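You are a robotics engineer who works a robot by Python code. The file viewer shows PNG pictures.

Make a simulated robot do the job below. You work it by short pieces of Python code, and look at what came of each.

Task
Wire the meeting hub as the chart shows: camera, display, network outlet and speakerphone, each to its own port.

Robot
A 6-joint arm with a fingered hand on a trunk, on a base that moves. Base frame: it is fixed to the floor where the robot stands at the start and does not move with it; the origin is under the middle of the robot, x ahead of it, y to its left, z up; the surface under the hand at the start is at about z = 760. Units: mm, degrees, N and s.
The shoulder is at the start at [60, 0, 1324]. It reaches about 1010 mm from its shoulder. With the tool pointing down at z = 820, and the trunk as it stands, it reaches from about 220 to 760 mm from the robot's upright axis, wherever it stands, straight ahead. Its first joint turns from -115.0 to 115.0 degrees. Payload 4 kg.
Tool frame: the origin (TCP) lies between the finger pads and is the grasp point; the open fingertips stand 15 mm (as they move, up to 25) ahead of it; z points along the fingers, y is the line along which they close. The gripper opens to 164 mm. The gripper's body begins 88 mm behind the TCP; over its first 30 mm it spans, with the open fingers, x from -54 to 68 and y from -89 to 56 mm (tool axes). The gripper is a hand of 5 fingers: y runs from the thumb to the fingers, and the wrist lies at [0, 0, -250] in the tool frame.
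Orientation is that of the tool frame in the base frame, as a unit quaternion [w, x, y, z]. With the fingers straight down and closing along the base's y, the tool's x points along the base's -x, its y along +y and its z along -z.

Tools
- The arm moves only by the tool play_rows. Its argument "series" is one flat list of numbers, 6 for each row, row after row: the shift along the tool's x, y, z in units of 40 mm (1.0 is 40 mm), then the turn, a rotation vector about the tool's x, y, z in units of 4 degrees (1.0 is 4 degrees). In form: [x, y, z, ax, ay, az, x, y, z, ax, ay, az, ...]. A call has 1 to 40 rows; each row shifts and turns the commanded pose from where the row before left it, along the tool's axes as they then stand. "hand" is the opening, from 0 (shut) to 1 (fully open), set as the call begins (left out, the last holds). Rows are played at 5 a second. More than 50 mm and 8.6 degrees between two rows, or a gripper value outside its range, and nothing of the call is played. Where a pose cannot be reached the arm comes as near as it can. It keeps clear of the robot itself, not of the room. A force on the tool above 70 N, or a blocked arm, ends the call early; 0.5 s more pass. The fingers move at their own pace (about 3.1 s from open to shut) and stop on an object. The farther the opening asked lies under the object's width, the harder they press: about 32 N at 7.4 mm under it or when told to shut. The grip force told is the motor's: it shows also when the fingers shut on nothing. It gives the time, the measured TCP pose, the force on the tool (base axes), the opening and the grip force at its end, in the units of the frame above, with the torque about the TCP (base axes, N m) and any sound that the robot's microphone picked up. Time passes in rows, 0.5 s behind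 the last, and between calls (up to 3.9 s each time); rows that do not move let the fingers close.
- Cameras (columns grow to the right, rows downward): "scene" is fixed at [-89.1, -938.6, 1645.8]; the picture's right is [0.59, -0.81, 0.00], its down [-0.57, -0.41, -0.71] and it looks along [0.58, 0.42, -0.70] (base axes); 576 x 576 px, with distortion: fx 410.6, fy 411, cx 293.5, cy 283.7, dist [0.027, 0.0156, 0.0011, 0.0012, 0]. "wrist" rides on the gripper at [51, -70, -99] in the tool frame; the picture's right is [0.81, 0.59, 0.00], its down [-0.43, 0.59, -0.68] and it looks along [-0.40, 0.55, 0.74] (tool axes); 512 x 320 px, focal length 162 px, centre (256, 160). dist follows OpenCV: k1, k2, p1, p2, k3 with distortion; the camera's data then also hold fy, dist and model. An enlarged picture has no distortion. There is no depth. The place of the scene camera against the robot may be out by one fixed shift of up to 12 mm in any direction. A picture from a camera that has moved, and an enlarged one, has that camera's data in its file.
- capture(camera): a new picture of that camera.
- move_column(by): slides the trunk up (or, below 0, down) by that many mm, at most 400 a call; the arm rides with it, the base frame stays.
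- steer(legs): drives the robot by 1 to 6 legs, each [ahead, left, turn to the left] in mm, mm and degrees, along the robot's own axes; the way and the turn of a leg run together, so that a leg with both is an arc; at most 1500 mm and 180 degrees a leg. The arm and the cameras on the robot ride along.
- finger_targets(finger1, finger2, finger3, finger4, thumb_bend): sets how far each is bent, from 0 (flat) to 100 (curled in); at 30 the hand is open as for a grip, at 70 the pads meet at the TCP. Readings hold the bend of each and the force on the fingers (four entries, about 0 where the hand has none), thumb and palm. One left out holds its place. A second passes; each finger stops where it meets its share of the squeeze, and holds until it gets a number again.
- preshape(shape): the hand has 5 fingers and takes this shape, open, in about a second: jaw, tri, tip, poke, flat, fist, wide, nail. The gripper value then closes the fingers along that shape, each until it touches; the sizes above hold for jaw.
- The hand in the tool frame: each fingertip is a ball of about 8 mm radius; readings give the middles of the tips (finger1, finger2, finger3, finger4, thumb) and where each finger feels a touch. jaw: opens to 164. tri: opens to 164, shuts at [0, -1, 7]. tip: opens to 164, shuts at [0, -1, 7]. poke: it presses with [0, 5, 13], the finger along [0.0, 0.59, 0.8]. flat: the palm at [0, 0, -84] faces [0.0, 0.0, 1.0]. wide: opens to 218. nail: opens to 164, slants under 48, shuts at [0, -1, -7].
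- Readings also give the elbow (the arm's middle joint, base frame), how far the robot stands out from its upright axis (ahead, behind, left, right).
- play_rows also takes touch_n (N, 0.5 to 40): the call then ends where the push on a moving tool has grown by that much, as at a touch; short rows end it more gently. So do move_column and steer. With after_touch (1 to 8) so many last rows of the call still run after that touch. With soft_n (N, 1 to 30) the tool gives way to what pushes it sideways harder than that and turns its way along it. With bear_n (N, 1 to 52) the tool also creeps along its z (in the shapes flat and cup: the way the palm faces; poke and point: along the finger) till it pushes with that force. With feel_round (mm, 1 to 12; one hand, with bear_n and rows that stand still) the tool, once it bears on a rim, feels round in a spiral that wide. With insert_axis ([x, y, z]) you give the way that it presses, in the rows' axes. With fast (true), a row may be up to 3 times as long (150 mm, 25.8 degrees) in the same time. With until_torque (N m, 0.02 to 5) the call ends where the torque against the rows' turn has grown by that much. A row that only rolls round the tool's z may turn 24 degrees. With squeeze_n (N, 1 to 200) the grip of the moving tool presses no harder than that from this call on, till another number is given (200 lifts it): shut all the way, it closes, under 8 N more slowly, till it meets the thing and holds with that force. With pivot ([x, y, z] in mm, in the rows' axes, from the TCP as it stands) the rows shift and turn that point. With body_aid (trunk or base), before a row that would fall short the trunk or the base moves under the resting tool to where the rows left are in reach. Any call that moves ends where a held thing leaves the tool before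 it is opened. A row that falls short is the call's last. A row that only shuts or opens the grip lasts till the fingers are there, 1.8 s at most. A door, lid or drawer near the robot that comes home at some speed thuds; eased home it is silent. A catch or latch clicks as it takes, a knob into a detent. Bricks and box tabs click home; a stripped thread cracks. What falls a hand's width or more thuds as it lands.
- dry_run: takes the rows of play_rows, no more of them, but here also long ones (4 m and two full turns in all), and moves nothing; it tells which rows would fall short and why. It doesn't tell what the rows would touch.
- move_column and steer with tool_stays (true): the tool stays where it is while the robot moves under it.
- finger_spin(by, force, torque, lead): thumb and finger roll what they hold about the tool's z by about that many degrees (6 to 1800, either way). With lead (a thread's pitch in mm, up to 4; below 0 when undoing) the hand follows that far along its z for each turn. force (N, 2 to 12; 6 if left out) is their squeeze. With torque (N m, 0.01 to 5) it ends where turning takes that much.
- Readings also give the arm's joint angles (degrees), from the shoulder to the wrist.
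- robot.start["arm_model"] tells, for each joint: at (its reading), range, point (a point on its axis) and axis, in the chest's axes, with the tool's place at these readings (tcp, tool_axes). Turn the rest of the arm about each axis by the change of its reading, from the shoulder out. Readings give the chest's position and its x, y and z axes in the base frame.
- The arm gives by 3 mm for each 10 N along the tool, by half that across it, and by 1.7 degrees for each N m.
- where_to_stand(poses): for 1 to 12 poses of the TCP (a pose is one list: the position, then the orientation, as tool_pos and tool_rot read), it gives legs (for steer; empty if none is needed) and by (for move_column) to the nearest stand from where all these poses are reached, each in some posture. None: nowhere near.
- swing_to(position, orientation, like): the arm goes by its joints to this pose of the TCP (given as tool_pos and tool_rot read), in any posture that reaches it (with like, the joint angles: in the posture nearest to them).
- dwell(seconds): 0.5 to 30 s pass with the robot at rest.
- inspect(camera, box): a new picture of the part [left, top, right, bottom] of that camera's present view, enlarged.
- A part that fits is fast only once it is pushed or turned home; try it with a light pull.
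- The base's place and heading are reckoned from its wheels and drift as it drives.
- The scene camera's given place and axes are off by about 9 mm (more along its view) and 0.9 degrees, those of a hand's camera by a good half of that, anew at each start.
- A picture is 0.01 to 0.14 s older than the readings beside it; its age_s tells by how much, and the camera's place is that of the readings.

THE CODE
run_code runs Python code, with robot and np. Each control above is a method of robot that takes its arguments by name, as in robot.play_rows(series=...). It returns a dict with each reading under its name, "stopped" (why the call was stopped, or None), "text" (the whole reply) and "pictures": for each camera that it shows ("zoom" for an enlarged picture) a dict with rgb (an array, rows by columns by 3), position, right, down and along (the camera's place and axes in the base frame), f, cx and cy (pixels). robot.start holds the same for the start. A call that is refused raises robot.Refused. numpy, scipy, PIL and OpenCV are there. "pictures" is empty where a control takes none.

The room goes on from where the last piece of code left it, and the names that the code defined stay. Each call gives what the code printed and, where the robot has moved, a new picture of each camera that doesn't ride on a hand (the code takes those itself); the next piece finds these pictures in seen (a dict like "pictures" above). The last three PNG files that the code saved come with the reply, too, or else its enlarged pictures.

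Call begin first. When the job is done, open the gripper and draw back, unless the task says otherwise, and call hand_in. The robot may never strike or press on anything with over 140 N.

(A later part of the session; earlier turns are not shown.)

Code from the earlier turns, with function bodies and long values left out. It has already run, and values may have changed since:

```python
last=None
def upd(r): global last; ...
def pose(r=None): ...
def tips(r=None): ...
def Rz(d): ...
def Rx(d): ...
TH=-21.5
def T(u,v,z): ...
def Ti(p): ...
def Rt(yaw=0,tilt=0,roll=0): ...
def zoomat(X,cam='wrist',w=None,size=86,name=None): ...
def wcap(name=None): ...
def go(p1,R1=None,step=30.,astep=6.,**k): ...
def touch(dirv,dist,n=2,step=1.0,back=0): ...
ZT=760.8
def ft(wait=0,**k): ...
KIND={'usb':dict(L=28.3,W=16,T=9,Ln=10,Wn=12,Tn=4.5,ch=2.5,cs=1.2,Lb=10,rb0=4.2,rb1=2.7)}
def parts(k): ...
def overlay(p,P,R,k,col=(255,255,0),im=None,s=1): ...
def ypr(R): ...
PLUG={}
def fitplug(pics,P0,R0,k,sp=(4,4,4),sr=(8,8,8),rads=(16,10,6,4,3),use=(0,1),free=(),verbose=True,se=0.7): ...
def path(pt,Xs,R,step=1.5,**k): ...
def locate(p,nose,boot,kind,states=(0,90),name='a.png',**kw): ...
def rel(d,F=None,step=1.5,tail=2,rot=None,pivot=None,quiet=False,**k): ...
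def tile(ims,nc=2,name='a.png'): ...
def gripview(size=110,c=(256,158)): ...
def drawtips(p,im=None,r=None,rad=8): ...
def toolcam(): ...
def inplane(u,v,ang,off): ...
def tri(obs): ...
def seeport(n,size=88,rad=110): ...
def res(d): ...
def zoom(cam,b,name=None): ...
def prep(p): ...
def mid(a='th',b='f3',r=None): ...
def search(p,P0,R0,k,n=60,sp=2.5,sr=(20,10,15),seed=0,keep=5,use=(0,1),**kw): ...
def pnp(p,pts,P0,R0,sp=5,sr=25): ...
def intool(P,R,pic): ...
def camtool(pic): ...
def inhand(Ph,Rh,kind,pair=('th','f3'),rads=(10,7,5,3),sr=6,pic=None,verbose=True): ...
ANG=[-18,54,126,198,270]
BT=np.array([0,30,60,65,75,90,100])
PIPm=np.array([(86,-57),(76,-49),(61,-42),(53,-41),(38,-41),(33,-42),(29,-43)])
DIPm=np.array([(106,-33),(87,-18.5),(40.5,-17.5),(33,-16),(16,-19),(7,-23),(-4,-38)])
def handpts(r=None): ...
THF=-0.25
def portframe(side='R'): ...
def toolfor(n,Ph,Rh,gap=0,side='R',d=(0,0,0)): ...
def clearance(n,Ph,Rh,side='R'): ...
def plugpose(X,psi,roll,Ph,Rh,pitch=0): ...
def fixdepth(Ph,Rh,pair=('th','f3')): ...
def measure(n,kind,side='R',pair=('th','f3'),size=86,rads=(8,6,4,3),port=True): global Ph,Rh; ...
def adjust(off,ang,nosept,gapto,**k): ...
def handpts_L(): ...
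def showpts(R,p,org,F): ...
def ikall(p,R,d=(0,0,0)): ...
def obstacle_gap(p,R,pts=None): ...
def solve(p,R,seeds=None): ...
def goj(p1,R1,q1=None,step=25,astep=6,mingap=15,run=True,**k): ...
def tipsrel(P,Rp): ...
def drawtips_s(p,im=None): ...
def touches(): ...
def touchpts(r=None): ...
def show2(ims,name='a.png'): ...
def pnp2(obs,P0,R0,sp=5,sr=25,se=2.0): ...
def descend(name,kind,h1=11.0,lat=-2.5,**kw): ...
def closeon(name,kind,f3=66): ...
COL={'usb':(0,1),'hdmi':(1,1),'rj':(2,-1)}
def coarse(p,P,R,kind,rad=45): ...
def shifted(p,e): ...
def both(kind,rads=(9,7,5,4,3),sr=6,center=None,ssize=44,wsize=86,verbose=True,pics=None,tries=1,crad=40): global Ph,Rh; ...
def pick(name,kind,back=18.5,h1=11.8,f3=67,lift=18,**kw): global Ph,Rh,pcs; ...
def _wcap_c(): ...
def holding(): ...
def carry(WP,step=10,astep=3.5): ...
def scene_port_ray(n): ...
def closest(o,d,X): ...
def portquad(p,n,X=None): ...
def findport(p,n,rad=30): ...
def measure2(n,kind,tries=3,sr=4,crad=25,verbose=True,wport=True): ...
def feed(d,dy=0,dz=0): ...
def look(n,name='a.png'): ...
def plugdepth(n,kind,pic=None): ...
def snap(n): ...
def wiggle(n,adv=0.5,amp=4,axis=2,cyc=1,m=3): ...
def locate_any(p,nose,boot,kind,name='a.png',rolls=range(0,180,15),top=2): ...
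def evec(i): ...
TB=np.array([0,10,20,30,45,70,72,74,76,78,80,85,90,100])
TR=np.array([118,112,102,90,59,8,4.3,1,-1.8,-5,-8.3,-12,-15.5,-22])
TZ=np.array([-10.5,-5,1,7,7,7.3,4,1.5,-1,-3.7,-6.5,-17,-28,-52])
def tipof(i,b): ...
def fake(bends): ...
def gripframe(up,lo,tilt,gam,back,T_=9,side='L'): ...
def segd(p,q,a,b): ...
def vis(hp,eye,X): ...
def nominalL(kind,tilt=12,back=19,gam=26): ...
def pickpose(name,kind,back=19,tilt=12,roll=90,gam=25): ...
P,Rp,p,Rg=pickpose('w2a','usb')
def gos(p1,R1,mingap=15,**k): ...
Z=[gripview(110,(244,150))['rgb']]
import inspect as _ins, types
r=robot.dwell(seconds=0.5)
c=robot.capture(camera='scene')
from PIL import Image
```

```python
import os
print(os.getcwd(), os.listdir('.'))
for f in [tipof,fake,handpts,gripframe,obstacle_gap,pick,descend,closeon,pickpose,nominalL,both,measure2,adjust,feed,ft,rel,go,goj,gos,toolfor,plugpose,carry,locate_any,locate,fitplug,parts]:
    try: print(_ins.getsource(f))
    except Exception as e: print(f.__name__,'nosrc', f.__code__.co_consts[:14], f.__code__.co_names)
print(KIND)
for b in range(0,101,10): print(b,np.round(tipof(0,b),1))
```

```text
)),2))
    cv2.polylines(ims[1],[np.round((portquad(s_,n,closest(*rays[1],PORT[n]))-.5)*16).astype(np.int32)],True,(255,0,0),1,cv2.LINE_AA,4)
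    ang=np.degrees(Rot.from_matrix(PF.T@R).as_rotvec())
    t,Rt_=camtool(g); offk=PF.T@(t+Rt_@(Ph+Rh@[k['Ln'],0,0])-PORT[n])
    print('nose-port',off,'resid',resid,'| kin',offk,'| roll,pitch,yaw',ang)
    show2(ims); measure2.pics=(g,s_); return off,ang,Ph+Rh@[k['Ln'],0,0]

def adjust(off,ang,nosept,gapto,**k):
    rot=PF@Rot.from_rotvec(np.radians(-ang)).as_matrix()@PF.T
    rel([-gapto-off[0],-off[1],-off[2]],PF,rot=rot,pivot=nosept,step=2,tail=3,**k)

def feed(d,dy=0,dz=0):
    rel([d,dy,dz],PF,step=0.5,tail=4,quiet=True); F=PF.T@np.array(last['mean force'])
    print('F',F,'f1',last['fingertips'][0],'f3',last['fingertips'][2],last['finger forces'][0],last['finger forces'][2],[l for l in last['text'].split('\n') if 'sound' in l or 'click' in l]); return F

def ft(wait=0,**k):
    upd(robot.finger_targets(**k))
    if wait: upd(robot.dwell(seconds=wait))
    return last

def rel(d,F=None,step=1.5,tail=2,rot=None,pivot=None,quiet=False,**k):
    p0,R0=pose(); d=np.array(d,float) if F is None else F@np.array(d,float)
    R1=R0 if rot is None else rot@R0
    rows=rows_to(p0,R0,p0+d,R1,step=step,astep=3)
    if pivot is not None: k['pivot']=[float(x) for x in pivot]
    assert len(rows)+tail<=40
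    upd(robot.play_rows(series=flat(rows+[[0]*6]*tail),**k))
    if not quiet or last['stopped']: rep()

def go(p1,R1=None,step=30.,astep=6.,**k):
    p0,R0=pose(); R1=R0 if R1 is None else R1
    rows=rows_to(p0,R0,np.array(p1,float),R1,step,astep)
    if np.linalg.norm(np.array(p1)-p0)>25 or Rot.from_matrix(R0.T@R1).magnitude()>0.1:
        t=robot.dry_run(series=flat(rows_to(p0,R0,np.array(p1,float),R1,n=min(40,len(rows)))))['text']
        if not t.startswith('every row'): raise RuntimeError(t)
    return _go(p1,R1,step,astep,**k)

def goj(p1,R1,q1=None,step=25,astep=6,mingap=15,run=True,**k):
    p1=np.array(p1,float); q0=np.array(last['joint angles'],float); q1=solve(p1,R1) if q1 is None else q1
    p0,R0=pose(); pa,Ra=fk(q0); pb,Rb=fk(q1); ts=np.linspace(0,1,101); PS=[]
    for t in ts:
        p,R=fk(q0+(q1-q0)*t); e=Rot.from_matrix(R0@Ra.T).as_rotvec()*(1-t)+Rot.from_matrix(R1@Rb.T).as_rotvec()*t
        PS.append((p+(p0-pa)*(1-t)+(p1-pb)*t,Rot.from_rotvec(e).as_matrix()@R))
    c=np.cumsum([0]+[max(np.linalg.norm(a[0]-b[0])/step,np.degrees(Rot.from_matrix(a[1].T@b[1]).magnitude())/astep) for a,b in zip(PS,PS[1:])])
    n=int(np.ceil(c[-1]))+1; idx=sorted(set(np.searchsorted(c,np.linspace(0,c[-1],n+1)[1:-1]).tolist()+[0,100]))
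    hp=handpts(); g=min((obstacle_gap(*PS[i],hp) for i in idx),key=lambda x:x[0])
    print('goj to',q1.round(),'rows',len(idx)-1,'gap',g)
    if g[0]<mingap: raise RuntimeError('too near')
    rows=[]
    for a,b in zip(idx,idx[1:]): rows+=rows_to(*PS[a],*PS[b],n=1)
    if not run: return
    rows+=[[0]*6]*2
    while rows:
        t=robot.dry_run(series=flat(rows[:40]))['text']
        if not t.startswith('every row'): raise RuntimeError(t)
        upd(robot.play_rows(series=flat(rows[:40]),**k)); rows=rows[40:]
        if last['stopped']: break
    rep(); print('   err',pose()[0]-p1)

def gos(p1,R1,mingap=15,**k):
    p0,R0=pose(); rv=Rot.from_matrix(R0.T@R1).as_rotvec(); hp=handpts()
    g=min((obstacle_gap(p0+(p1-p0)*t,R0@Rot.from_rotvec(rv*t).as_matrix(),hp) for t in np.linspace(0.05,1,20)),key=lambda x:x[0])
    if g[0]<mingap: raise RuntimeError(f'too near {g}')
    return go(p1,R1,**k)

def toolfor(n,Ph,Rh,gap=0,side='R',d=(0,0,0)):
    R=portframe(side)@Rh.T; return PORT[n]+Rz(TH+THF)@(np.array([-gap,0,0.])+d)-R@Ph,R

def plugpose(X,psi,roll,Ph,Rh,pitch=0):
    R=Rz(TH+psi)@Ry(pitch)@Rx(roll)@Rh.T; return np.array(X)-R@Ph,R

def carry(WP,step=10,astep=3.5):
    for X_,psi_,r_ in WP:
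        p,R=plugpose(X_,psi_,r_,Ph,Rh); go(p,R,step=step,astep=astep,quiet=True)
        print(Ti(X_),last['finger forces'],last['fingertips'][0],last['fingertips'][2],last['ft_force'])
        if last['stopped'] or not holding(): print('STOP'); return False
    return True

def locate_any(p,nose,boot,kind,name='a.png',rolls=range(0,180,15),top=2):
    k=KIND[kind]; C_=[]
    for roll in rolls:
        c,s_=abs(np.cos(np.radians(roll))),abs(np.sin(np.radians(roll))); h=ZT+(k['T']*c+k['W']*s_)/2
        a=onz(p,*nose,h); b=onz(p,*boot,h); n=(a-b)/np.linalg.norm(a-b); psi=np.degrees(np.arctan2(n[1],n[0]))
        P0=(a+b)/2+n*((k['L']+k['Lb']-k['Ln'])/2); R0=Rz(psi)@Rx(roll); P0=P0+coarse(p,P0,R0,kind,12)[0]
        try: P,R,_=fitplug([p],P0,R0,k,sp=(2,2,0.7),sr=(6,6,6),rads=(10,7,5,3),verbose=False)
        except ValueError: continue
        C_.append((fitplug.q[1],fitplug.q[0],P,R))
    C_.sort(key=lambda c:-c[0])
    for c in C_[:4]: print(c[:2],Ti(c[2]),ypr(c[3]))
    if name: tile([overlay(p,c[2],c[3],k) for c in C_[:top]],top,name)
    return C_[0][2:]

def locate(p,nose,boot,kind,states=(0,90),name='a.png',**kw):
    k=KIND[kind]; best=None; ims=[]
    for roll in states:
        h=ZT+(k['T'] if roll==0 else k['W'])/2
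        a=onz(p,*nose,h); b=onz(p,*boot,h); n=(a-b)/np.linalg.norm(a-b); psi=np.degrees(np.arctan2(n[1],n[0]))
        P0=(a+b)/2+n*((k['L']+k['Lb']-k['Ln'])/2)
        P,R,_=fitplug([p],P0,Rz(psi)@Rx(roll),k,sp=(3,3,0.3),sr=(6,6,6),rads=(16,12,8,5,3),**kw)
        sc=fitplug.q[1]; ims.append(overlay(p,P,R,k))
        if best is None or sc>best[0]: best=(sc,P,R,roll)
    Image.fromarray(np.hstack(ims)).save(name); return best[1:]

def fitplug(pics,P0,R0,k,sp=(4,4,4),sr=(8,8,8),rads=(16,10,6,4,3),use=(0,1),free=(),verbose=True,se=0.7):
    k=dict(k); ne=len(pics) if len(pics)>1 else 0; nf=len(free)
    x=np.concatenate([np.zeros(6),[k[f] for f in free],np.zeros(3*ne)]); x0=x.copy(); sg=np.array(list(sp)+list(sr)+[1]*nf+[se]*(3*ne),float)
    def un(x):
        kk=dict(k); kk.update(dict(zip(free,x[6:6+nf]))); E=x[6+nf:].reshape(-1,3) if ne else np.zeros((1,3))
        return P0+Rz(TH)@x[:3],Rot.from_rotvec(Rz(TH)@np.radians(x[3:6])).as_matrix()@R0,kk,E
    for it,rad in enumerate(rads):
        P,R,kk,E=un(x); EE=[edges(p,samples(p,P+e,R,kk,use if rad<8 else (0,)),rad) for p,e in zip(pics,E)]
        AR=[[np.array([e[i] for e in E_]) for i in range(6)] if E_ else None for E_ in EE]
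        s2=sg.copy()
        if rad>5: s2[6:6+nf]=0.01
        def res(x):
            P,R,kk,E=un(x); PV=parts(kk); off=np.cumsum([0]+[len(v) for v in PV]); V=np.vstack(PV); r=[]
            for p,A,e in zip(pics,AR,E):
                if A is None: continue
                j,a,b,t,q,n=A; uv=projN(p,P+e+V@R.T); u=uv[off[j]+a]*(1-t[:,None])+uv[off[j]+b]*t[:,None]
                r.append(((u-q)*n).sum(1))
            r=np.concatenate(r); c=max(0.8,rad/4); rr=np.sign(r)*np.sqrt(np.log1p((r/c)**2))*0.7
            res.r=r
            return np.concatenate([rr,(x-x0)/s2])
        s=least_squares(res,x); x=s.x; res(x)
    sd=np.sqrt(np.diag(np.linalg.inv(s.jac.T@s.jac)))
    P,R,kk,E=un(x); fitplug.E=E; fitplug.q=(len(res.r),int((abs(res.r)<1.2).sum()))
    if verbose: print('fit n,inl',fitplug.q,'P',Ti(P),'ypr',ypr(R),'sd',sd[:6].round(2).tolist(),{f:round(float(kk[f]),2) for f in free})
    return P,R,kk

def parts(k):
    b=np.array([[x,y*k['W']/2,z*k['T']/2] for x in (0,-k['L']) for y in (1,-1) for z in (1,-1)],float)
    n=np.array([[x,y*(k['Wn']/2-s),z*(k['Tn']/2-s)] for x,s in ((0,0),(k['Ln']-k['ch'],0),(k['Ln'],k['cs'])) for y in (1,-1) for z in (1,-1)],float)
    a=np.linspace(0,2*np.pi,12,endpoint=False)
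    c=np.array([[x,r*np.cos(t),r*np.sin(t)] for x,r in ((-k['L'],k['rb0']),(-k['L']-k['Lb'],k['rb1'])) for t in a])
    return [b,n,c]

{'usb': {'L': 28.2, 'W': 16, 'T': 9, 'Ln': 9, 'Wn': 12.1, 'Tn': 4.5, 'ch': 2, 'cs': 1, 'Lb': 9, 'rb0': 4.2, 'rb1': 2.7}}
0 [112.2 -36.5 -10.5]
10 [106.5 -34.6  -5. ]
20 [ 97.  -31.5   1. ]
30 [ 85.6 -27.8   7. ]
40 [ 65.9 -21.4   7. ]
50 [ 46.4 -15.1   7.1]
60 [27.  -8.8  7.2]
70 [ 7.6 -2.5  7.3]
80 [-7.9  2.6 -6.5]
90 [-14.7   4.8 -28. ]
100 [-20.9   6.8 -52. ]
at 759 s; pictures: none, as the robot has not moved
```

```python
print(ANG,TB,TR,TZ,BT,DIPm,PIPm,sep='\n')
print(last['text'][:50])
p,R=pose()
z=zoomat(p+R@[0,0,-45],'scene',size=110,name='a.png')
zs=zoomat(T(725,-595,768),'scene',size=48,name='b.png')
print(zs['rgb'].shape)
```

```text
[-18, 54, 126, 198, 270]
[  0  10  20  30  45  70  72  74  76  78  80  85  90 100]
[118.  112.  102.   90.   59.    8.    4.3   1.   -1.8  -5.   -8.3 -12.  -15.5 -22. ]
[-10.5  -5.    1.    7.    7.    7.3   4.    1.5  -1.   -3.7  -6.5 -17.  -28.  -52. ]
[  0  30  60  65  75  90 100]
[[106.  -33. ]
 [ 87.  -18.5]
 [ 40.5 -17.5]
 [ 33.  -16. ]
 [ 16.  -19. ]
 [  7.  -23. ]
 [ -4.  -38. ]]
[[ 86 -57]
 [ 76 -49]
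 [ 61 -42]
 [ 53 -41]
 [ 38 -41]
 [ 33 -42]
 [ 29 -43]]
time_s: 758.1
tool_pos: [408.8, -648.5, 869.3]
too
(576, 576, 3)
at 759 s; pictures: a.png, b.png
```

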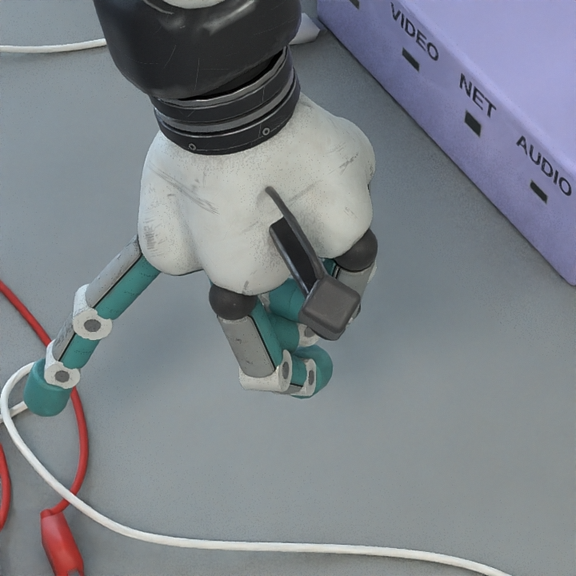

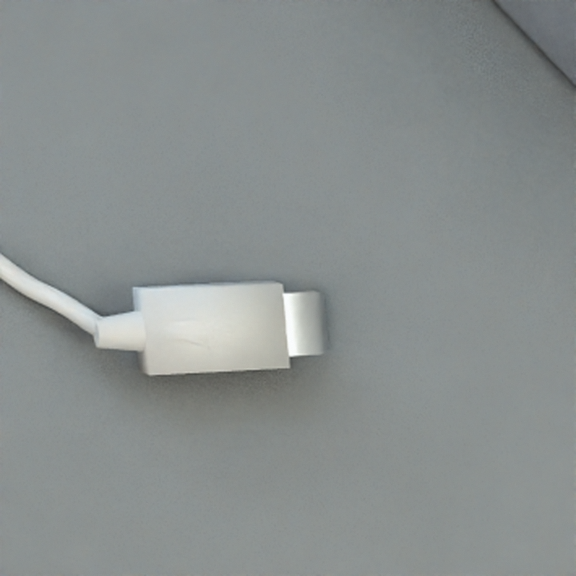

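```python
def tp(): print(last['shape'],last['grip_width'],last['bend'],last['fingertips'],last['finger forces'])
ft(1.5,finger1=30,finger3=30); ft(5,finger4=30); ft(5,thumb_bend=30,finger2=30); tp()
upd(robot.preshape(shape='nail')); tp()
for w in (60,48,40,30,20,14,9,4,0):
    upd(robot.play_rows(series=[0]*6*6,hand=w/164)); print(w,end=' '); tp()
p,R=pose()
z=zoomat(p+R@[0,0,-45],'scene',size=110,name='a.png')
```

```text
fingers 90.5 [30.0, 30.0, 30.0, 30.0, 30.0] [[85.8, -27.6, 6.3], [53.3, 73.9, 7.2], [-52.9, 73.5, 7.2], [-85.7, -28.3, 7.2], [0.4, -90.5, 6.6]] [0.1, 0.0, 0.0, 0.0, 0.0, 0.0]
nail 163.8 [0.0, 30.0, 30.0, 0.0, 30.0] [[112.0, -35.5, -9.7], [53.3, 73.9, 7.2], [-52.9, 73.5, 7.2], [-110.9, -36.1, -8.7], [0.4, -90.5, 6.6]] [0.0, 0.1, 0.0, 0.0, 0.1, 0.0]
60 nail 58.5 [0.0, 57.0, 57.0, 0.0, 49.0] [[113.3, -37.7, -10.6], [22.7, 30.8, -0.1], [-23.2, 30.7, -1.2], [-110.9, -36.1, -8.7], [-0.4, -37.8, 0.6]] [0.1, 0.0, 0.0, 0.1, 0.1, 0.0]
48 nail 48.1 [0.0, 63.0, 63.0, 0.0, 52.0] [[111.9, -36.3, -11.0], [18.7, 26.2, -7.0], [-18.8, 25.7, -7.3], [-111.8, -36.0, -9.9], [0.3, -33.1, -8.5]] [0.1, 0.0, 0.1, 0.1, 0.0, 0.0]
40 nail 40.1 [0.0, 65.0, 65.0, 0.0, 54.0] [[113.8, -37.3, -10.5], [16.0, 21.3, -8.3], [-15.6, 22.9, -8.4], [-111.8, -36.0, -9.9], [0.1, -28.5, -7.9]] [0.1, 0.0, 0.0, 0.0, 0.0, 0.1]
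30 nail 29.1 [0.0, 69.0, 69.0, 0.0, 57.0] [[113.8, -37.3, -10.5], [13.3, 18.6, -6.8], [-13.5, 17.7, -8.6], [-111.3, -36.1, -9.3], [0.2, -22.8, -6.8]] [0.1, 0.0, 0.0, 0.1, 0.0, 0.0]
20 nail 19.4 [0.0, 71.0, 71.0, 5.0, 59.0] [[113.8, -37.3, -10.5], [10.8, 13.8, -6.9], [-9.8, 15.4, -6.7], [-108.9, -34.1, -7.7], [-0.2, -18.0, -7.1]] [0.0, 0.0, 0.0, 0.1, 0.0, 0.0]
14 nail 14.0 [0.0, 72.0, 72.0, 0.0, 61.0] [[110.9, -35.7, -9.4], [9.0, 12.3, -7.3], [-8.6, 11.7, -7.4], [-113.1, -37.3, -10.5], [-0.4, -14.2, -7.6]] [0.0, 0.0, 0.0, 0.1, 0.1, 0.0]
9 nail 9.2 [0.0, 73.0, 73.0, 0.0, 62.0] [[110.9, -35.7, -9.4], [7.0, 10.6, -8.1], [-8.1, 9.3, -8.6], [-113.1, -37.3, -10.5], [-0.2, -11.6, -7.4]] [0.0, 0.1, 0.0, 0.0, 0.1, 0.1]
4 nail 3.9 [10.0, 74.0, 74.0, 0.0, 63.0] [[106.6, -35.1, -6.0], [7.0, 7.9, -8.2], [-7.3, 8.6, -7.2], [-113.1, -37.3, -10.5], [-0.7, -9.5, -7.8]] [0.0, 0.0, 0.1, 0.0, 0.0, 0.1]
0 nail 0.0 [22.0, 75.0, 75.0, 22.0, 90.0] [[95.0, -31.2, 2.4], [6.7, 2.6, -6.7], [-5.2, 3.7, -6.9], [-95.2, -31.1, 3.4], [0.0, -5.4, -8.5]] [0.0, 0.0, 0.0, 0.0, 0.1, 0.0]
at 793 s; pictures: scene, a.png
```

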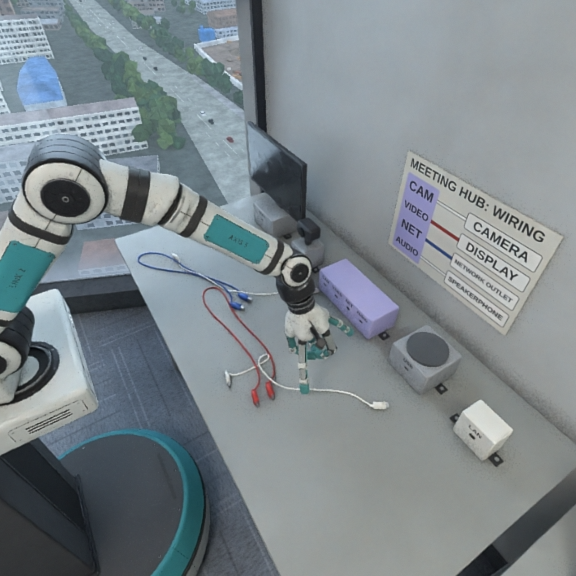

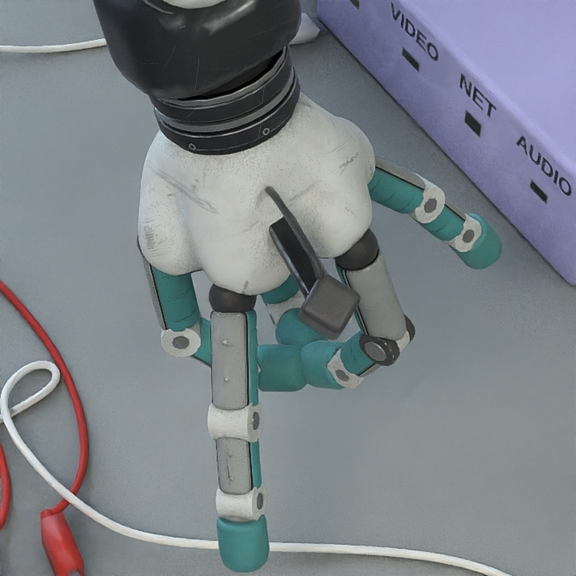

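```python
upd(robot.play_rows(series=[0]*6*6,hand=20/164)); tp()
upd(robot.play_rows(series=[0]*6*6,hand=4/164)); tp()
ft(1,finger2=55,finger3=55); tp()
ft(1,finger2=62,finger3=62); tp()
ft(2,finger2=66,finger3=66); tp()
p,R=pose()
z=zoomat(p+R@[0,0,-30],'scene',size=80,name='a.png'); wcap('w.png');
```

```text
nail 19.2 [0.0, 71.0, 71.0, 0.0, 59.0] [[112.8, -37.5, -10.6], [10.7, 14.1, -6.8], [-11.5, 14.4, -6.8], [-112.4, -36.2, -11.0], [0.1, -18.0, -6.1]] [0.0, 0.1, 0.0, 0.0, 0.1, 0.0]
nail 3.5 [0.0, 74.0, 74.0, 0.0, 63.0] [[112.8, -37.5, -10.6], [7.0, 7.6, -7.3], [-7.5, 7.2, -7.3], [-112.6, -37.4, -9.9], [0.1, -10.2, -6.9]] [0.1, 0.1, 0.1, 0.0, 0.0, 0.1]
fingers 101.1 [0.0, 55.0, 55.0, 0.0, 62.0] [[112.8, -37.5, -10.6], [21.8, 31.0, 6.2], [-23.7, 31.7, 6.2], [-113.4, -37.5, -10.8], [0.1, -10.2, -6.9]] [0.1, 0.1, 0.1, 0.1, 0.1, 0.1]
fingers 101.1 [0.0, 62.0, 62.0, 0.0, 62.0] [[112.8, -37.5, -10.6], [14.8, 20.1, 6.5], [-15.0, 18.9, 7.3], [-113.4, -37.5, -10.8], [0.1, -10.2, -6.9]] [0.0, 0.0, 0.1, 0.1, 0.1, 0.1]
fingers 101.1 [0.0, 66.0, 66.0, 0.0, 62.0] [[112.8, -37.5, -10.6], [9.3, 13.3, 7.8], [-10.1, 14.2, 6.4], [-113.4, -37.5, -10.8], [0.1, -10.2, -6.9]] [0.0, 0.1, 0.0, 0.1, 0.0, 0.0]
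at 804 s; pictures: scene, a.png, w.png
```

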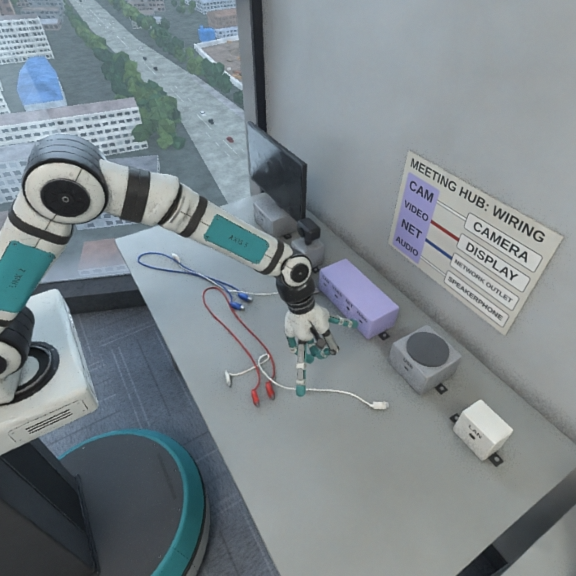

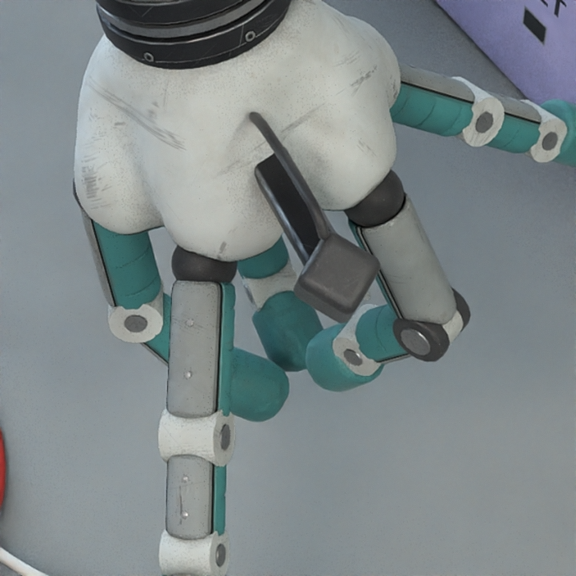

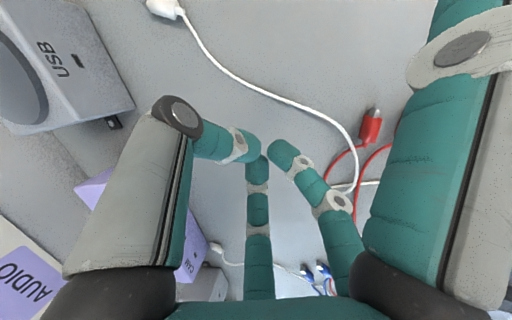

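```python
print(COL, THF)
P,R=locate_any(zs,(328,323),(97,332),'usb',name='b.png'); PLUG['w2a']=(P,R)
print(Ti(P),ypr(R))
upd(robot.preshape(shape='tip')); upd(robot.play_rows(series=[0]*6*6,hand=50/164)); tp()
p,Rc=pose(); print(Ti(p), np.round(Rz(-TH)@Rc,2))
```

```text
{'usb': (0, 1), 'hdmi': (1, 1), 'rj': (2, -1)} -0.25
(94, 112) [ 717.9 -599.   769.9] [-23.1  10.   33.6]
(89, 103) [ 719.5 -599.1  768.6] [-30.3  -2.6  33.5]
(83, 104) [ 720.3 -598.7  767. ] [-27.9   1.7  24.5]
(76, 103) [ 720.  -599.5  768.7] [-33.8  -9.2  83.1]
[ 717.9 -599.   769.9] [-23.1  10.   33.6]
tip 48.6 [0.0, 58.0, 58.0, 0.0, 58.0] [[112.8, -37.5, -10.6], [19.3, 27.5, 7.2], [-18.9, 25.9, 7.9], [-113.4, -37.5, -10.8], [0.0, -33.3, 6.8]] [0.0, 0.0, 0.1, 0.0, 0.0, 0.1]
[ 618.  -453.6  869.4] [[-0.9 -0.4  0.1]
 [-0.4  0.9 -0.3]
 [-0.  -0.3 -0.9]]
at 808 s; pictures: scene, b.png
```

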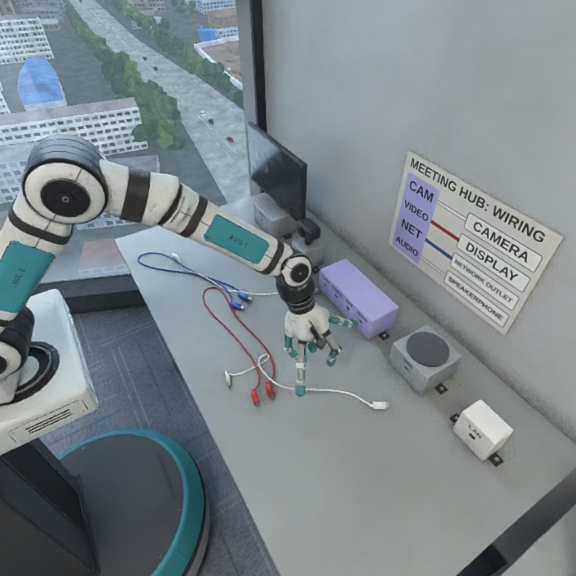

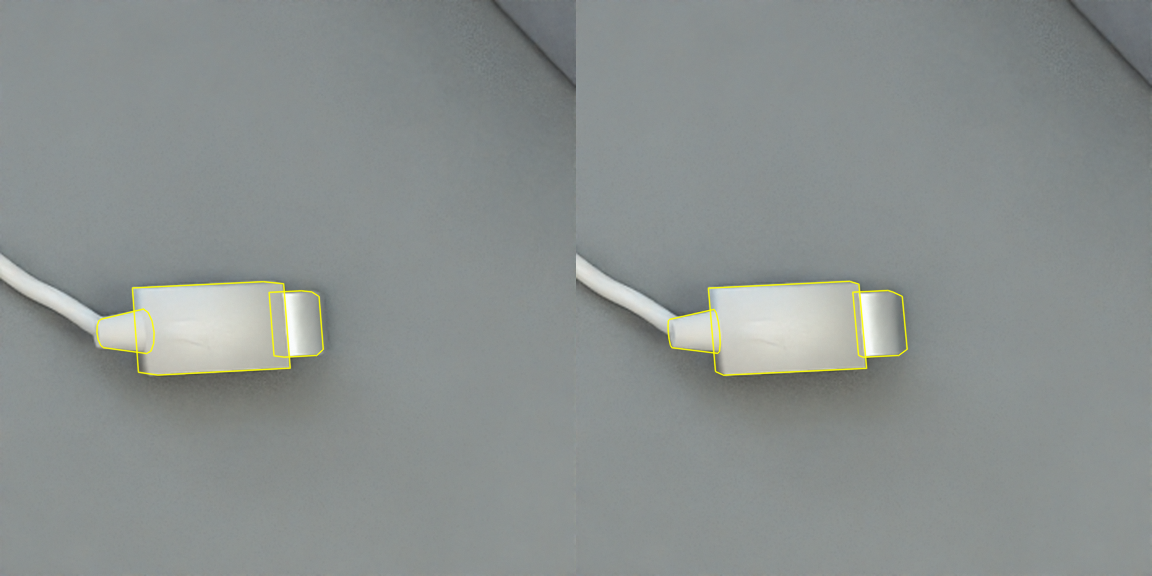

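```python
P,R=PLUG['w2a']
gos(np.array([P[0],P[1],850])+Rz(TH-25)@[-25,0,0],Rt(-25),mingap=5)
w=wcap('w.png'); g=zoomat(P+R@[-12,0,0],'wrist',w=w,size=86)
print(zs.keys())
zs=zoomat(P+R@[-12,0,0],'scene',size=48)
P,R,_=fitplug([g,zs],P,R,KIND['usb'],sp=(3,3,3),rads=(16,10,6,4,3),se=1.0)
show2([overlay(g,P+fitplug.E[0],R,KIND['usb']),overlay(zs,P+fitplug.E[1],R,KIND['usb'])])
```

```text
t 811.1 pos [429.7, -802.0, 849.2] F [-0.1, -0.1, -0.2] T [-0.01, -0.01, 0.0] stop None J [28.8, 63.0, 0.0, 46.2, -0.2, 70.6, -94.0]
   err [-1.5  0.3 -0.8] [-0.2  0.1 -0.2]
dict_keys(['position', 'right', 'down', 'along', 'f', 'cx', 'cy', 'age_s', 'rgb', 'tool', 'cam', 'lab', 'teal', 'gy', 'gx'])
fit n,inl (153, 135) P [ 718.8 -598.6  771. ] ypr [-27.3   2.8  34.4] sd [0.79, 0.74, 1.05, 0.62, 1.13, 0.59] {}
at 811 s; pictures: scene, w.png, a.png
```

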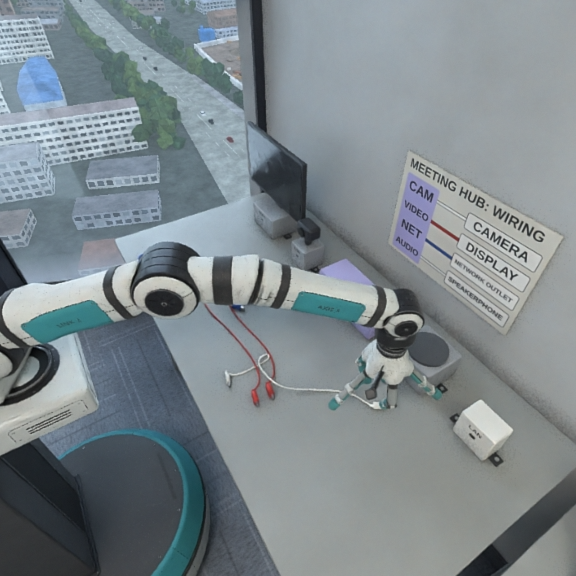

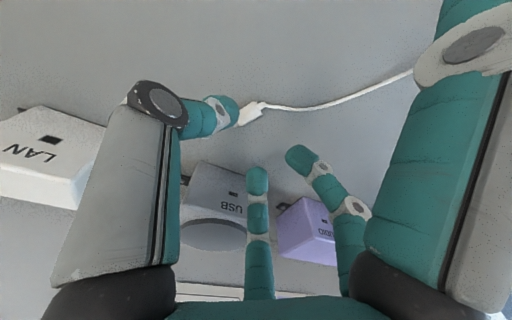

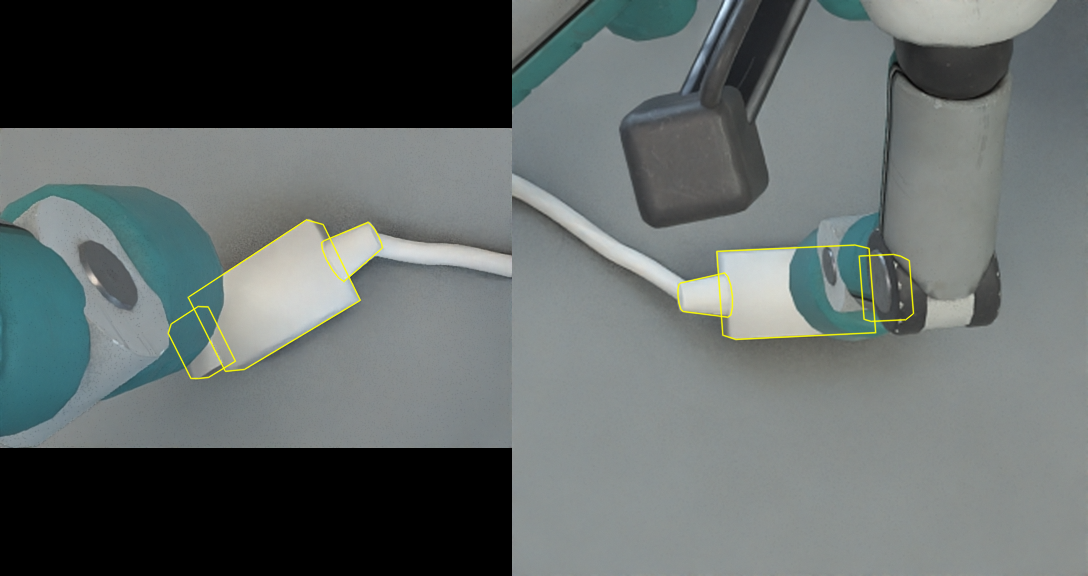

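```python
PLUG['w2a']=(P,R); psi=ypr(R)[0]; Rp=Rz(TH+psi)
ft(1,finger2=67,finger3=67,thumb_bend=45); tp()
X=np.array([P[0],P[1],ZT])+Rp@[-14,5,0]; Rg=Rt(psi)
pt=np.array([0,15,9.2])
go(X+[0,0,32]-Rg@pt,Rg,step=10,tail=3)
print(tipsrel(P,Rp))
touch([0,0,-1],18,n=3,step=1); print(tipsrel(P,Rp),last['finger forces'],touches())
w=wcap(); g=zoomat(P+R@[-12,0,0],'wrist',w=w,size=86); zs=zoomat(P+R@[-12,0,0],'scene',size=48); show2([g['rgb'],zs['rgb']])
```

```text
fingers 101.7 [0.0, 67.0, 67.0, 0.0, 45.0] [[112.8, -37.5, -10.6], [8.7, 12.1, 7.7], [-9.7, 11.1, 5.7], [-113.4, -37.5, -10.8], [0.0, -60.0, 5.6]] [0.1, 0.0, 0.0, 0.1, 0.0, 0.0]
t 815.0 pos [434.2, -816.9, 803.3] F [0.1, -0.05, -0.1] T [0.03, 0.01, 0.02] stop None J [29.3, 71.3, 0.0, 37.6, -0.1, 71.4, -92.2]
   err [ 1.6 -0.4  1.3] [ 0.2  0.4 -0.1]
[array([-125.4,  -46.4,   54. ]), array([-3. ,  1.9, 36.7])]
t 819.4 pos [433.9, -815.6, 784.8] F [-0.2, -0.9, 1.3] T [0.02, 0.0, -0.03] stop stopped in row 18: the force on the tool changed by as much as was asked; the commanded pose now lies on the row's line, as far along as the tool got J [29.3, 72.8, 0.0, 37.2, -0.1, 70.3, -92.1]
[array([-126.6,  -45.8,   35.3]), array([-3.4,  4.3, 17.6])] [0.0, 1.1, 0.3, 0.0, 0.0, 0.0] ['touch: [-, [6.8, 11.2, 15.6], -, -, -]']
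at 819 s; pictures: scene, a.png
```

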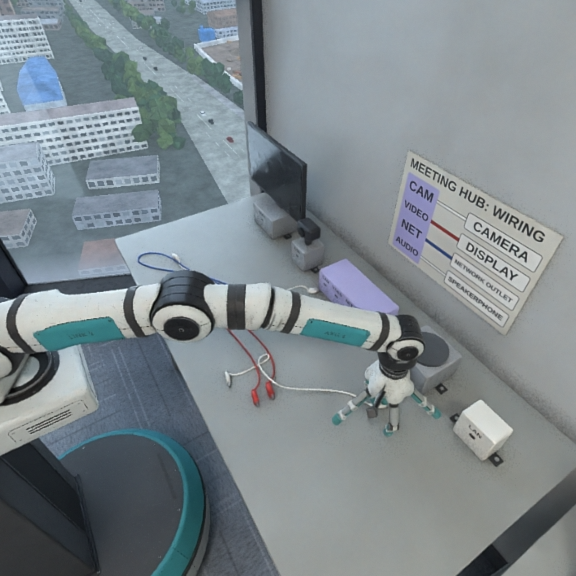

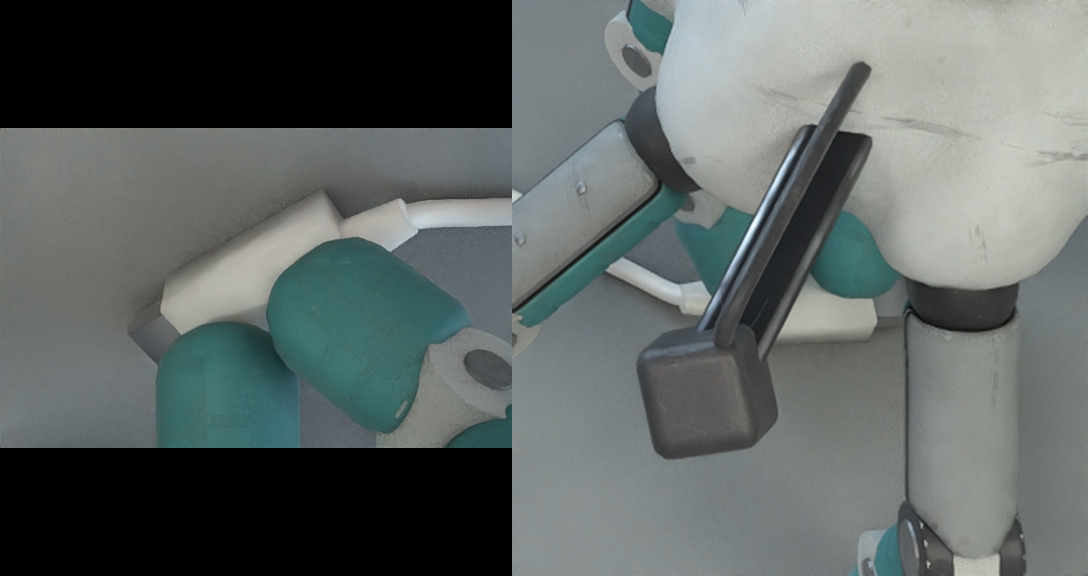

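```python
upd(robot.dwell(seconds=2))
rel([0,0,12],step=1.5,quiet=True); rel([0,0,30],step=6,tail=4,quiet=True); ft(0.5,finger2=45,finger3=45)
w=wcap(); g=zoomat(P+R@[-12,0,0],'wrist',w=w,size=86); zs=zoomat(P+R@[-12,0,0],'scene',size=48)
def refit(pics,P,R,kind,rolls=(0,15,30,45),se=1.0,show=True):
    k=KIND[kind]; best=None; psi=ypr(R)[0]
    for ro in rolls:
        c,s_=abs(np.cos(np.radians(ro))),abs(np.sin(np.radians(ro))); P0=np.array([P[0],P[1],ZT+(k['T']*c+k['W']*s_)/2]); R0=Rz(TH+psi)@Rx(ro)
        e=[coarse(p,P0,R0,kind,40)[0] for p in pics]
        try: P1,R1,_=fitplug([shifted(p,e_) for p,e_ in zip(pics,e)],P0,R0,k,sp=(2,2,2),sr=(6,6,6),rads=(10,7,5,3),se=1.5,verbose=False)
        except ValueError: continue
        if best is None or fitplug.q[1]>best[0][1]: best=(fitplug.q,P1,R1,fitplug.E+np.array(e))
    q,P1,R1,E=best; ro=ypr(R1)[2]; c,s_=abs(np.cos(np.radians(ro))),abs(np.sin(np.radians(ro))); h=ZT+(k['T']*c+k['W']*s_)/2
    Ps=[]
    for p,e in zip(pics,E):
        X=P1+e; o=p['position']; Ps.append(o+(X-o)*(h-o[2])/(X[2]-o[2]))
    print(q,[Ti(x) for x in Ps],ypr(R1))
    if show: show2([overlay(p,P1+e,R1,k) for p,e in zip(pics,E)])
    return Ps[0],R1
P,R=refit([g,zs],P,R,'usb')
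```

```text
(196, 195) [array([ 719.6, -597.7,  768.7]), array([ 719.2, -598.6,  768.7])] [-29.    0.2  30.4]
at 827 s; pictures: scene, a.png
```

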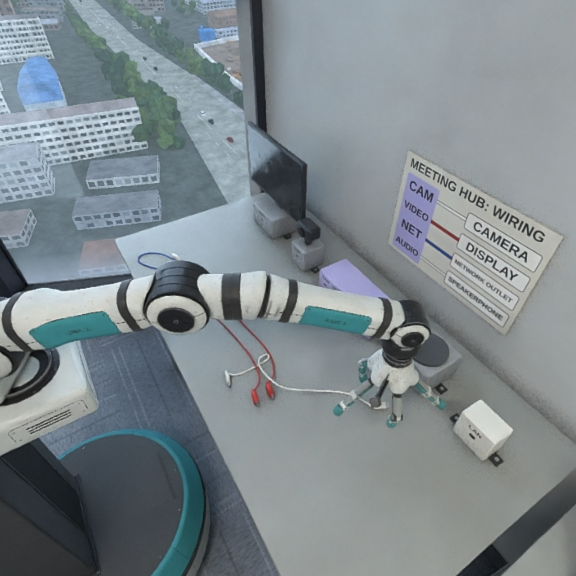

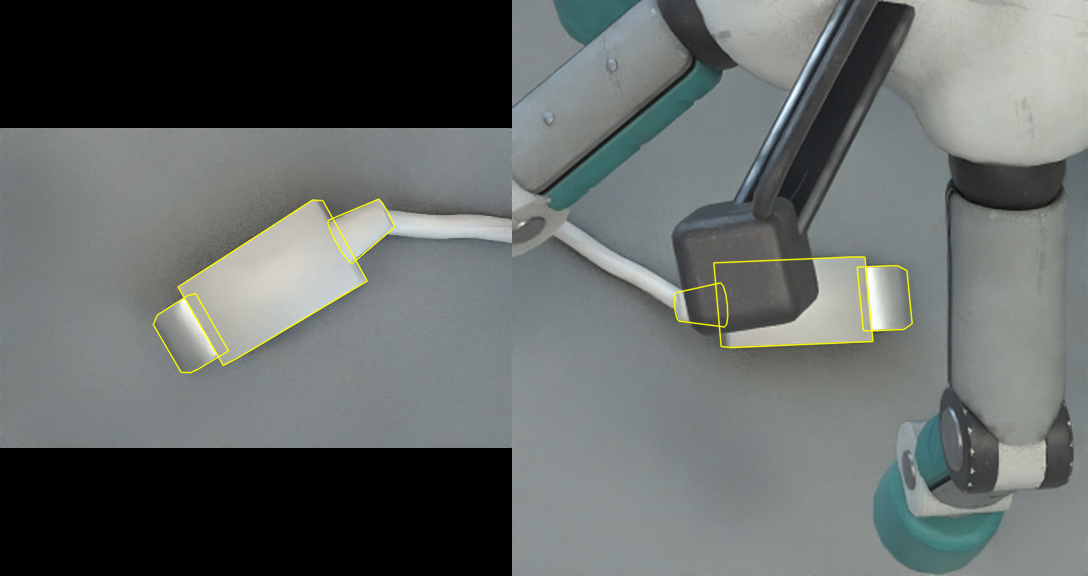

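```python
PLUG['w2a']=(P,R); psi=ypr(R)[0]; Rp=Rz(TH+psi); Rg=Rt(psi)
upd(robot.preshape(shape='nail')); upd(robot.play_rows(series=[0]*6*8,hand=30/164)); tp()
X=np.array([P[0],P[1],ZT])+Rp@[-16,0,0]
def tipsall(P,Rp):
    p,R=pose(); return np.round([Rp.T@(p+R@np.array(t)-[P[0],P[1],ZT]) for t in last['fingertips']],1)
go(X+[0,0,24]-Rg@[0,-2,0],Rg,step=8,tail=4); a=tipsall(P,Rp); print(a)
m=((a[1]+a[2])/2+a[4])/2; rel([-16-m[0],-0.5-m[1],-14],Rp,step=2,tail=3); print(tipsall(P,Rp))
touch([0,0,-1],14,n=3,step=1); print(tipsall(P,Rp),last['finger forces'],touches())
g=gripview(120,(256,150)); zs=zoomat(P+R@[-12,0,0],'scene',size=60); show2([g['rgb'],zs['rgb']])
```

```text
nail 30.2 [0.0, 69.0, 69.0, 0.0, 57.0] [[112.0, -36.1, -10.2], [13.0, 17.8, -7.6], [-13.1, 19.1, -7.0], [-113.4, -37.5, -10.8], [0.6, -22.6, -6.8]] [0.0, 0.0, 0.0, 0.0, 0.0, 0.0]
t 834.6 pos [443.0, -805.3, 785.5] F [0.24, 0.25, -0.13] T [0.0, -0.04, 0.02] stop None J [28.4, 70.6, 0.0, 41.4, 0.3, 67.5, -89.9]
   err [1.1 0.9 0.7] [-0.1 -0.6  0.1]
[[-128.   -32.9   33.8]
 [ -29.1   21.2   32.3]
 [  -3.    22.5   31.9]
 [  97.4  -34.    36.2]
 [ -16.6  -19.2   31.4]]
t 836.9 pos [441.6, -806.8, 771.6] F [0.06, -0.08, 0.15] T [-0.01, 0.01, -0.01] stop None J [28.5, 72.2, 0.0, 40.4, 0.3, 66.9, -90.0]
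[[-127.8  -34.9   19.9]
 [ -28.8   19.1   18.4]
 [  -2.7   20.5   18. ]
 [  97.6  -36.    22.3]
 [ -16.3  -21.3   17.5]]
t 840.3 pos [440.9, -807.2, 760.2] F [0.1, 0.2, 1.2] T [-0.02, 0.02, 0.0] stop stopped in row 14: the force on the tool changed by as much as was asked; the commanded pose now lies on the row's line, as far along as the tool got J [28.5, 73.3, 0.0, 39.9, 0.3, 66.3, -90.0]
[[-127.9  -35.7    8.5]
 [ -28.9   18.3    7. ]
 [  -2.8   18.7    7.2]
 [  97.5  -36.8   10.9]
 [ -15.4  -22.5    6.9]] [0.0, 0.2, 0.1, 0.1, 0.8, 0.0] ['touch: [-, -, -, -, [0.1, -23.5, -0.6]]']
at 840 s; pictures: scene, a.png
```

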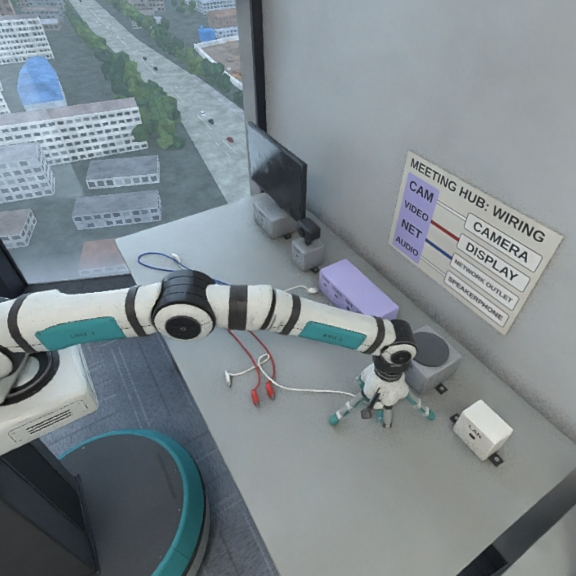

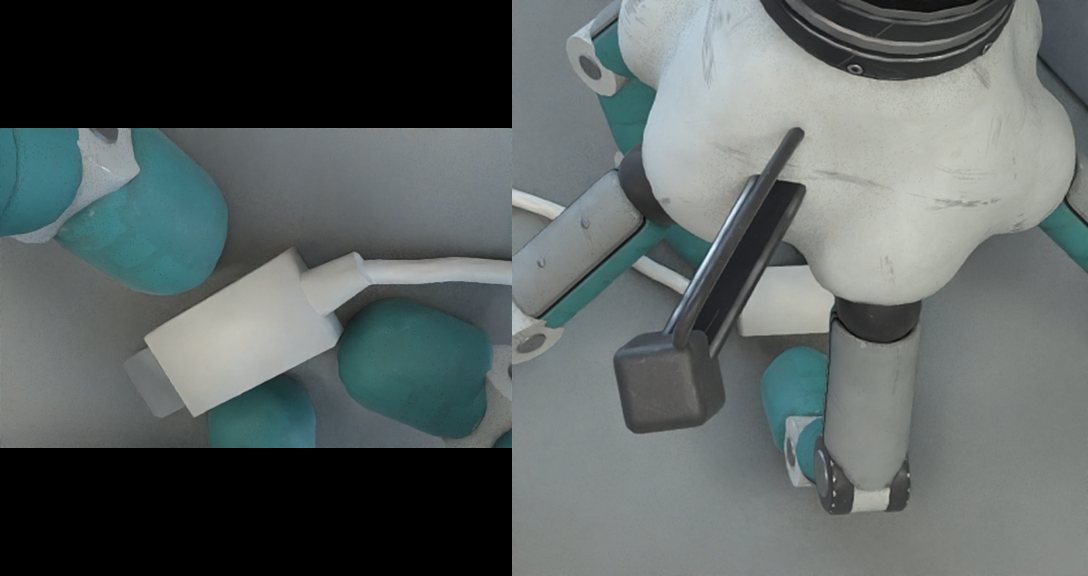

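```python
upd(robot.play_rows(series=[0]*6*12,hand=6/164,squeeze_n=5,bear_n=3)); print(last['text'])
print(tipsall(P,Rp))
g=gripview(120,(256,150)); zs=zoomat(P+R@[-12,0,0],'scene',size=60); show2([g['rgb'],zs['rgb']])
```

```text
time_s: 843.4
tool_pos: [440.0, -806.6, 762.8]
tool_rot: [0.001, 0.427, 0.904, -0.001]
ft_force: [0.1, 0.4, 3.7]
mean force: [-0.44, 0.08, 3.59]
wrist_torque: [-0.03, 0.15, 0.02]
grip_width: 19.1
gripper_force: 5.0
shape: nail
bend: [11.0, 72.0, 72.0, 12.0, 60.0]
finger forces: [2.1, 2.1, 2.0, 1.7, 4.1, 0.0]
fingertips: [[106.0, -33.9, -3.6], [10.2, 13.6, -8.2], [-10.2, 14.4, -7.5], [-105.4, -34.0, -3.8], [0.1, -16.6, -8.5]]
touch: [[106.4, -34.3, 1.4], [9.8, 6.9, -8.0], [-10.4, 6.3, -8.6], [-104.5, -34.1, 2.3], [0.2, -11.0, -7.6]]
joint angles: [28.5, 73.3, 0.0, 39.7, 0.0, 66.7, -89.8]
elbow: [191.4, -504.1, 1136.8]
joints allow a turn about the tool's z of: [260.0, -80.0]
trunk travel left (down, up): [-600.0, 390.0]
robot x, y, heading: [-87.3, -220.6, -21.9]
stands out: [800.0, 331.0, 316.0, 446.0]
chest position: [-86.4, -217.6, 1071.3]
chest axes: [[0.9279, -0.3728, -0.0019], [0.3728, 0.9279, 0.0005], [0.0016, -0.0011, 1.0]]
[[-122.9  -33.6    5.4]
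 [ -27.1   13.9   10.2]
 [  -6.7   14.7    9.5]
 [  88.5  -33.8    6.1]
 [ -17.   -16.3   10.5]]
at 843 s; pictures: scene, a.png
```

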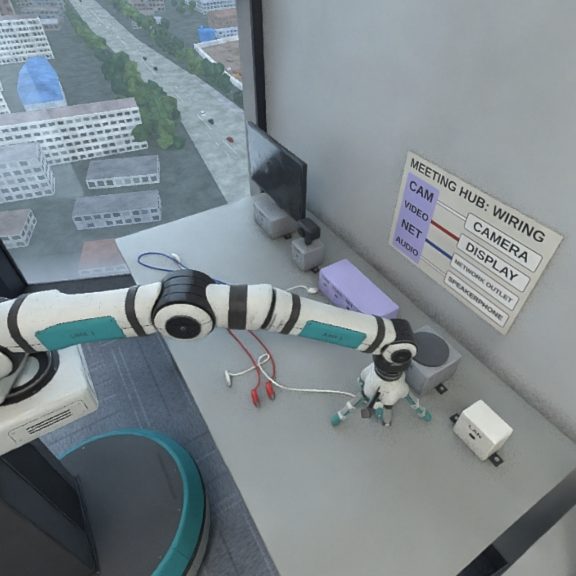

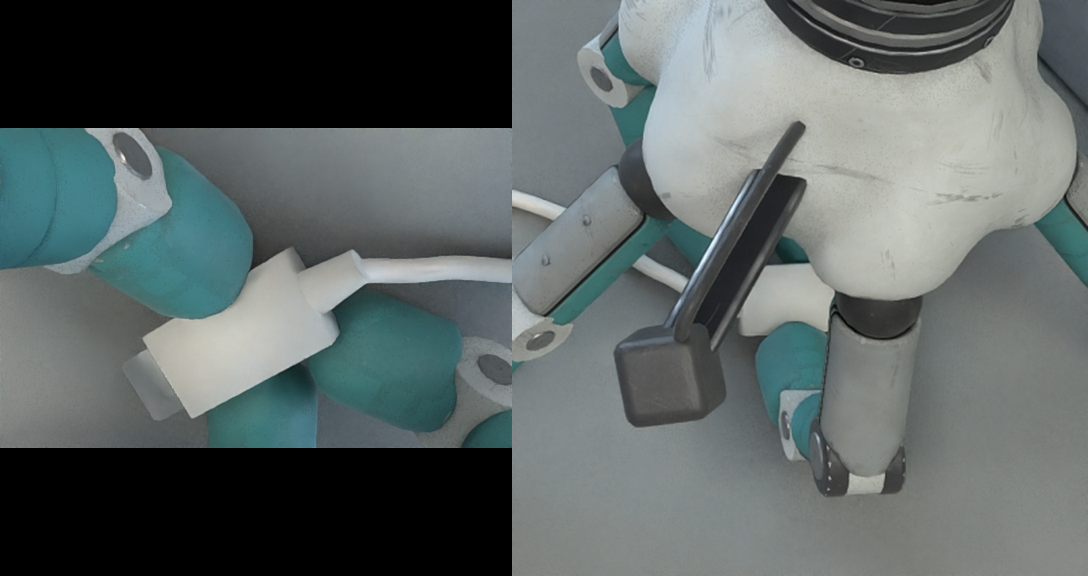

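```python
rel([0,0,8],step=2,quiet=True); tp(); print(touches()); rel([0,0,12],step=4,tail=5); tp(); print(touches())
g=gripview(120,(256,150)); zs=zoomat(P+R@[-12,0,0]+[0,0,20],'scene',size=60); show2([g['rgb'],zs['rgb']])
```

```text
nail 19.1 [21.0, 71.0, 71.0, 21.0, 59.0] [[95.1, -31.4, 2.3], [9.6, 14.5, -7.2], [-9.4, 14.2, -7.0], [-96.2, -30.7, 0.8], [-0.1, -17.2, -9.2]] [0.8, 2.4, 2.1, 0.2, 4.6, 0.0]
['touch: [[95.5, -30.6, 8.6], [9.4, 6.7, -7.9], [-9.5, 8.2, -7.4], -, [0.4, -11.4, -8.9]]']
t 846.5 pos [439.8, -806.9, 778.4] F [0.14, 0.04, -0.02] T [0.01, -0.02, 0.0] stop None J [28.5, 71.4, 0.0, 40.6, 0.2, 67.6, -89.9]
nail 18.5 [23.0, 72.0, 72.0, 23.0, 60.0] [[94.4, -30.0, 2.9], [10.1, 13.3, -8.0], [-10.1, 13.9, -7.8], [-93.6, -31.5, 3.3], [-0.1, -17.0, -8.2]] [0.0, 2.3, 2.1, 0.0, 4.2, 0.0]
['touch: [-, [10.3, 7.2, -8.5], [-9.6, 6.7, -8.5], -, [0.3, -11.3, -7.5]]']
at 847 s; pictures: scene, a.png
```

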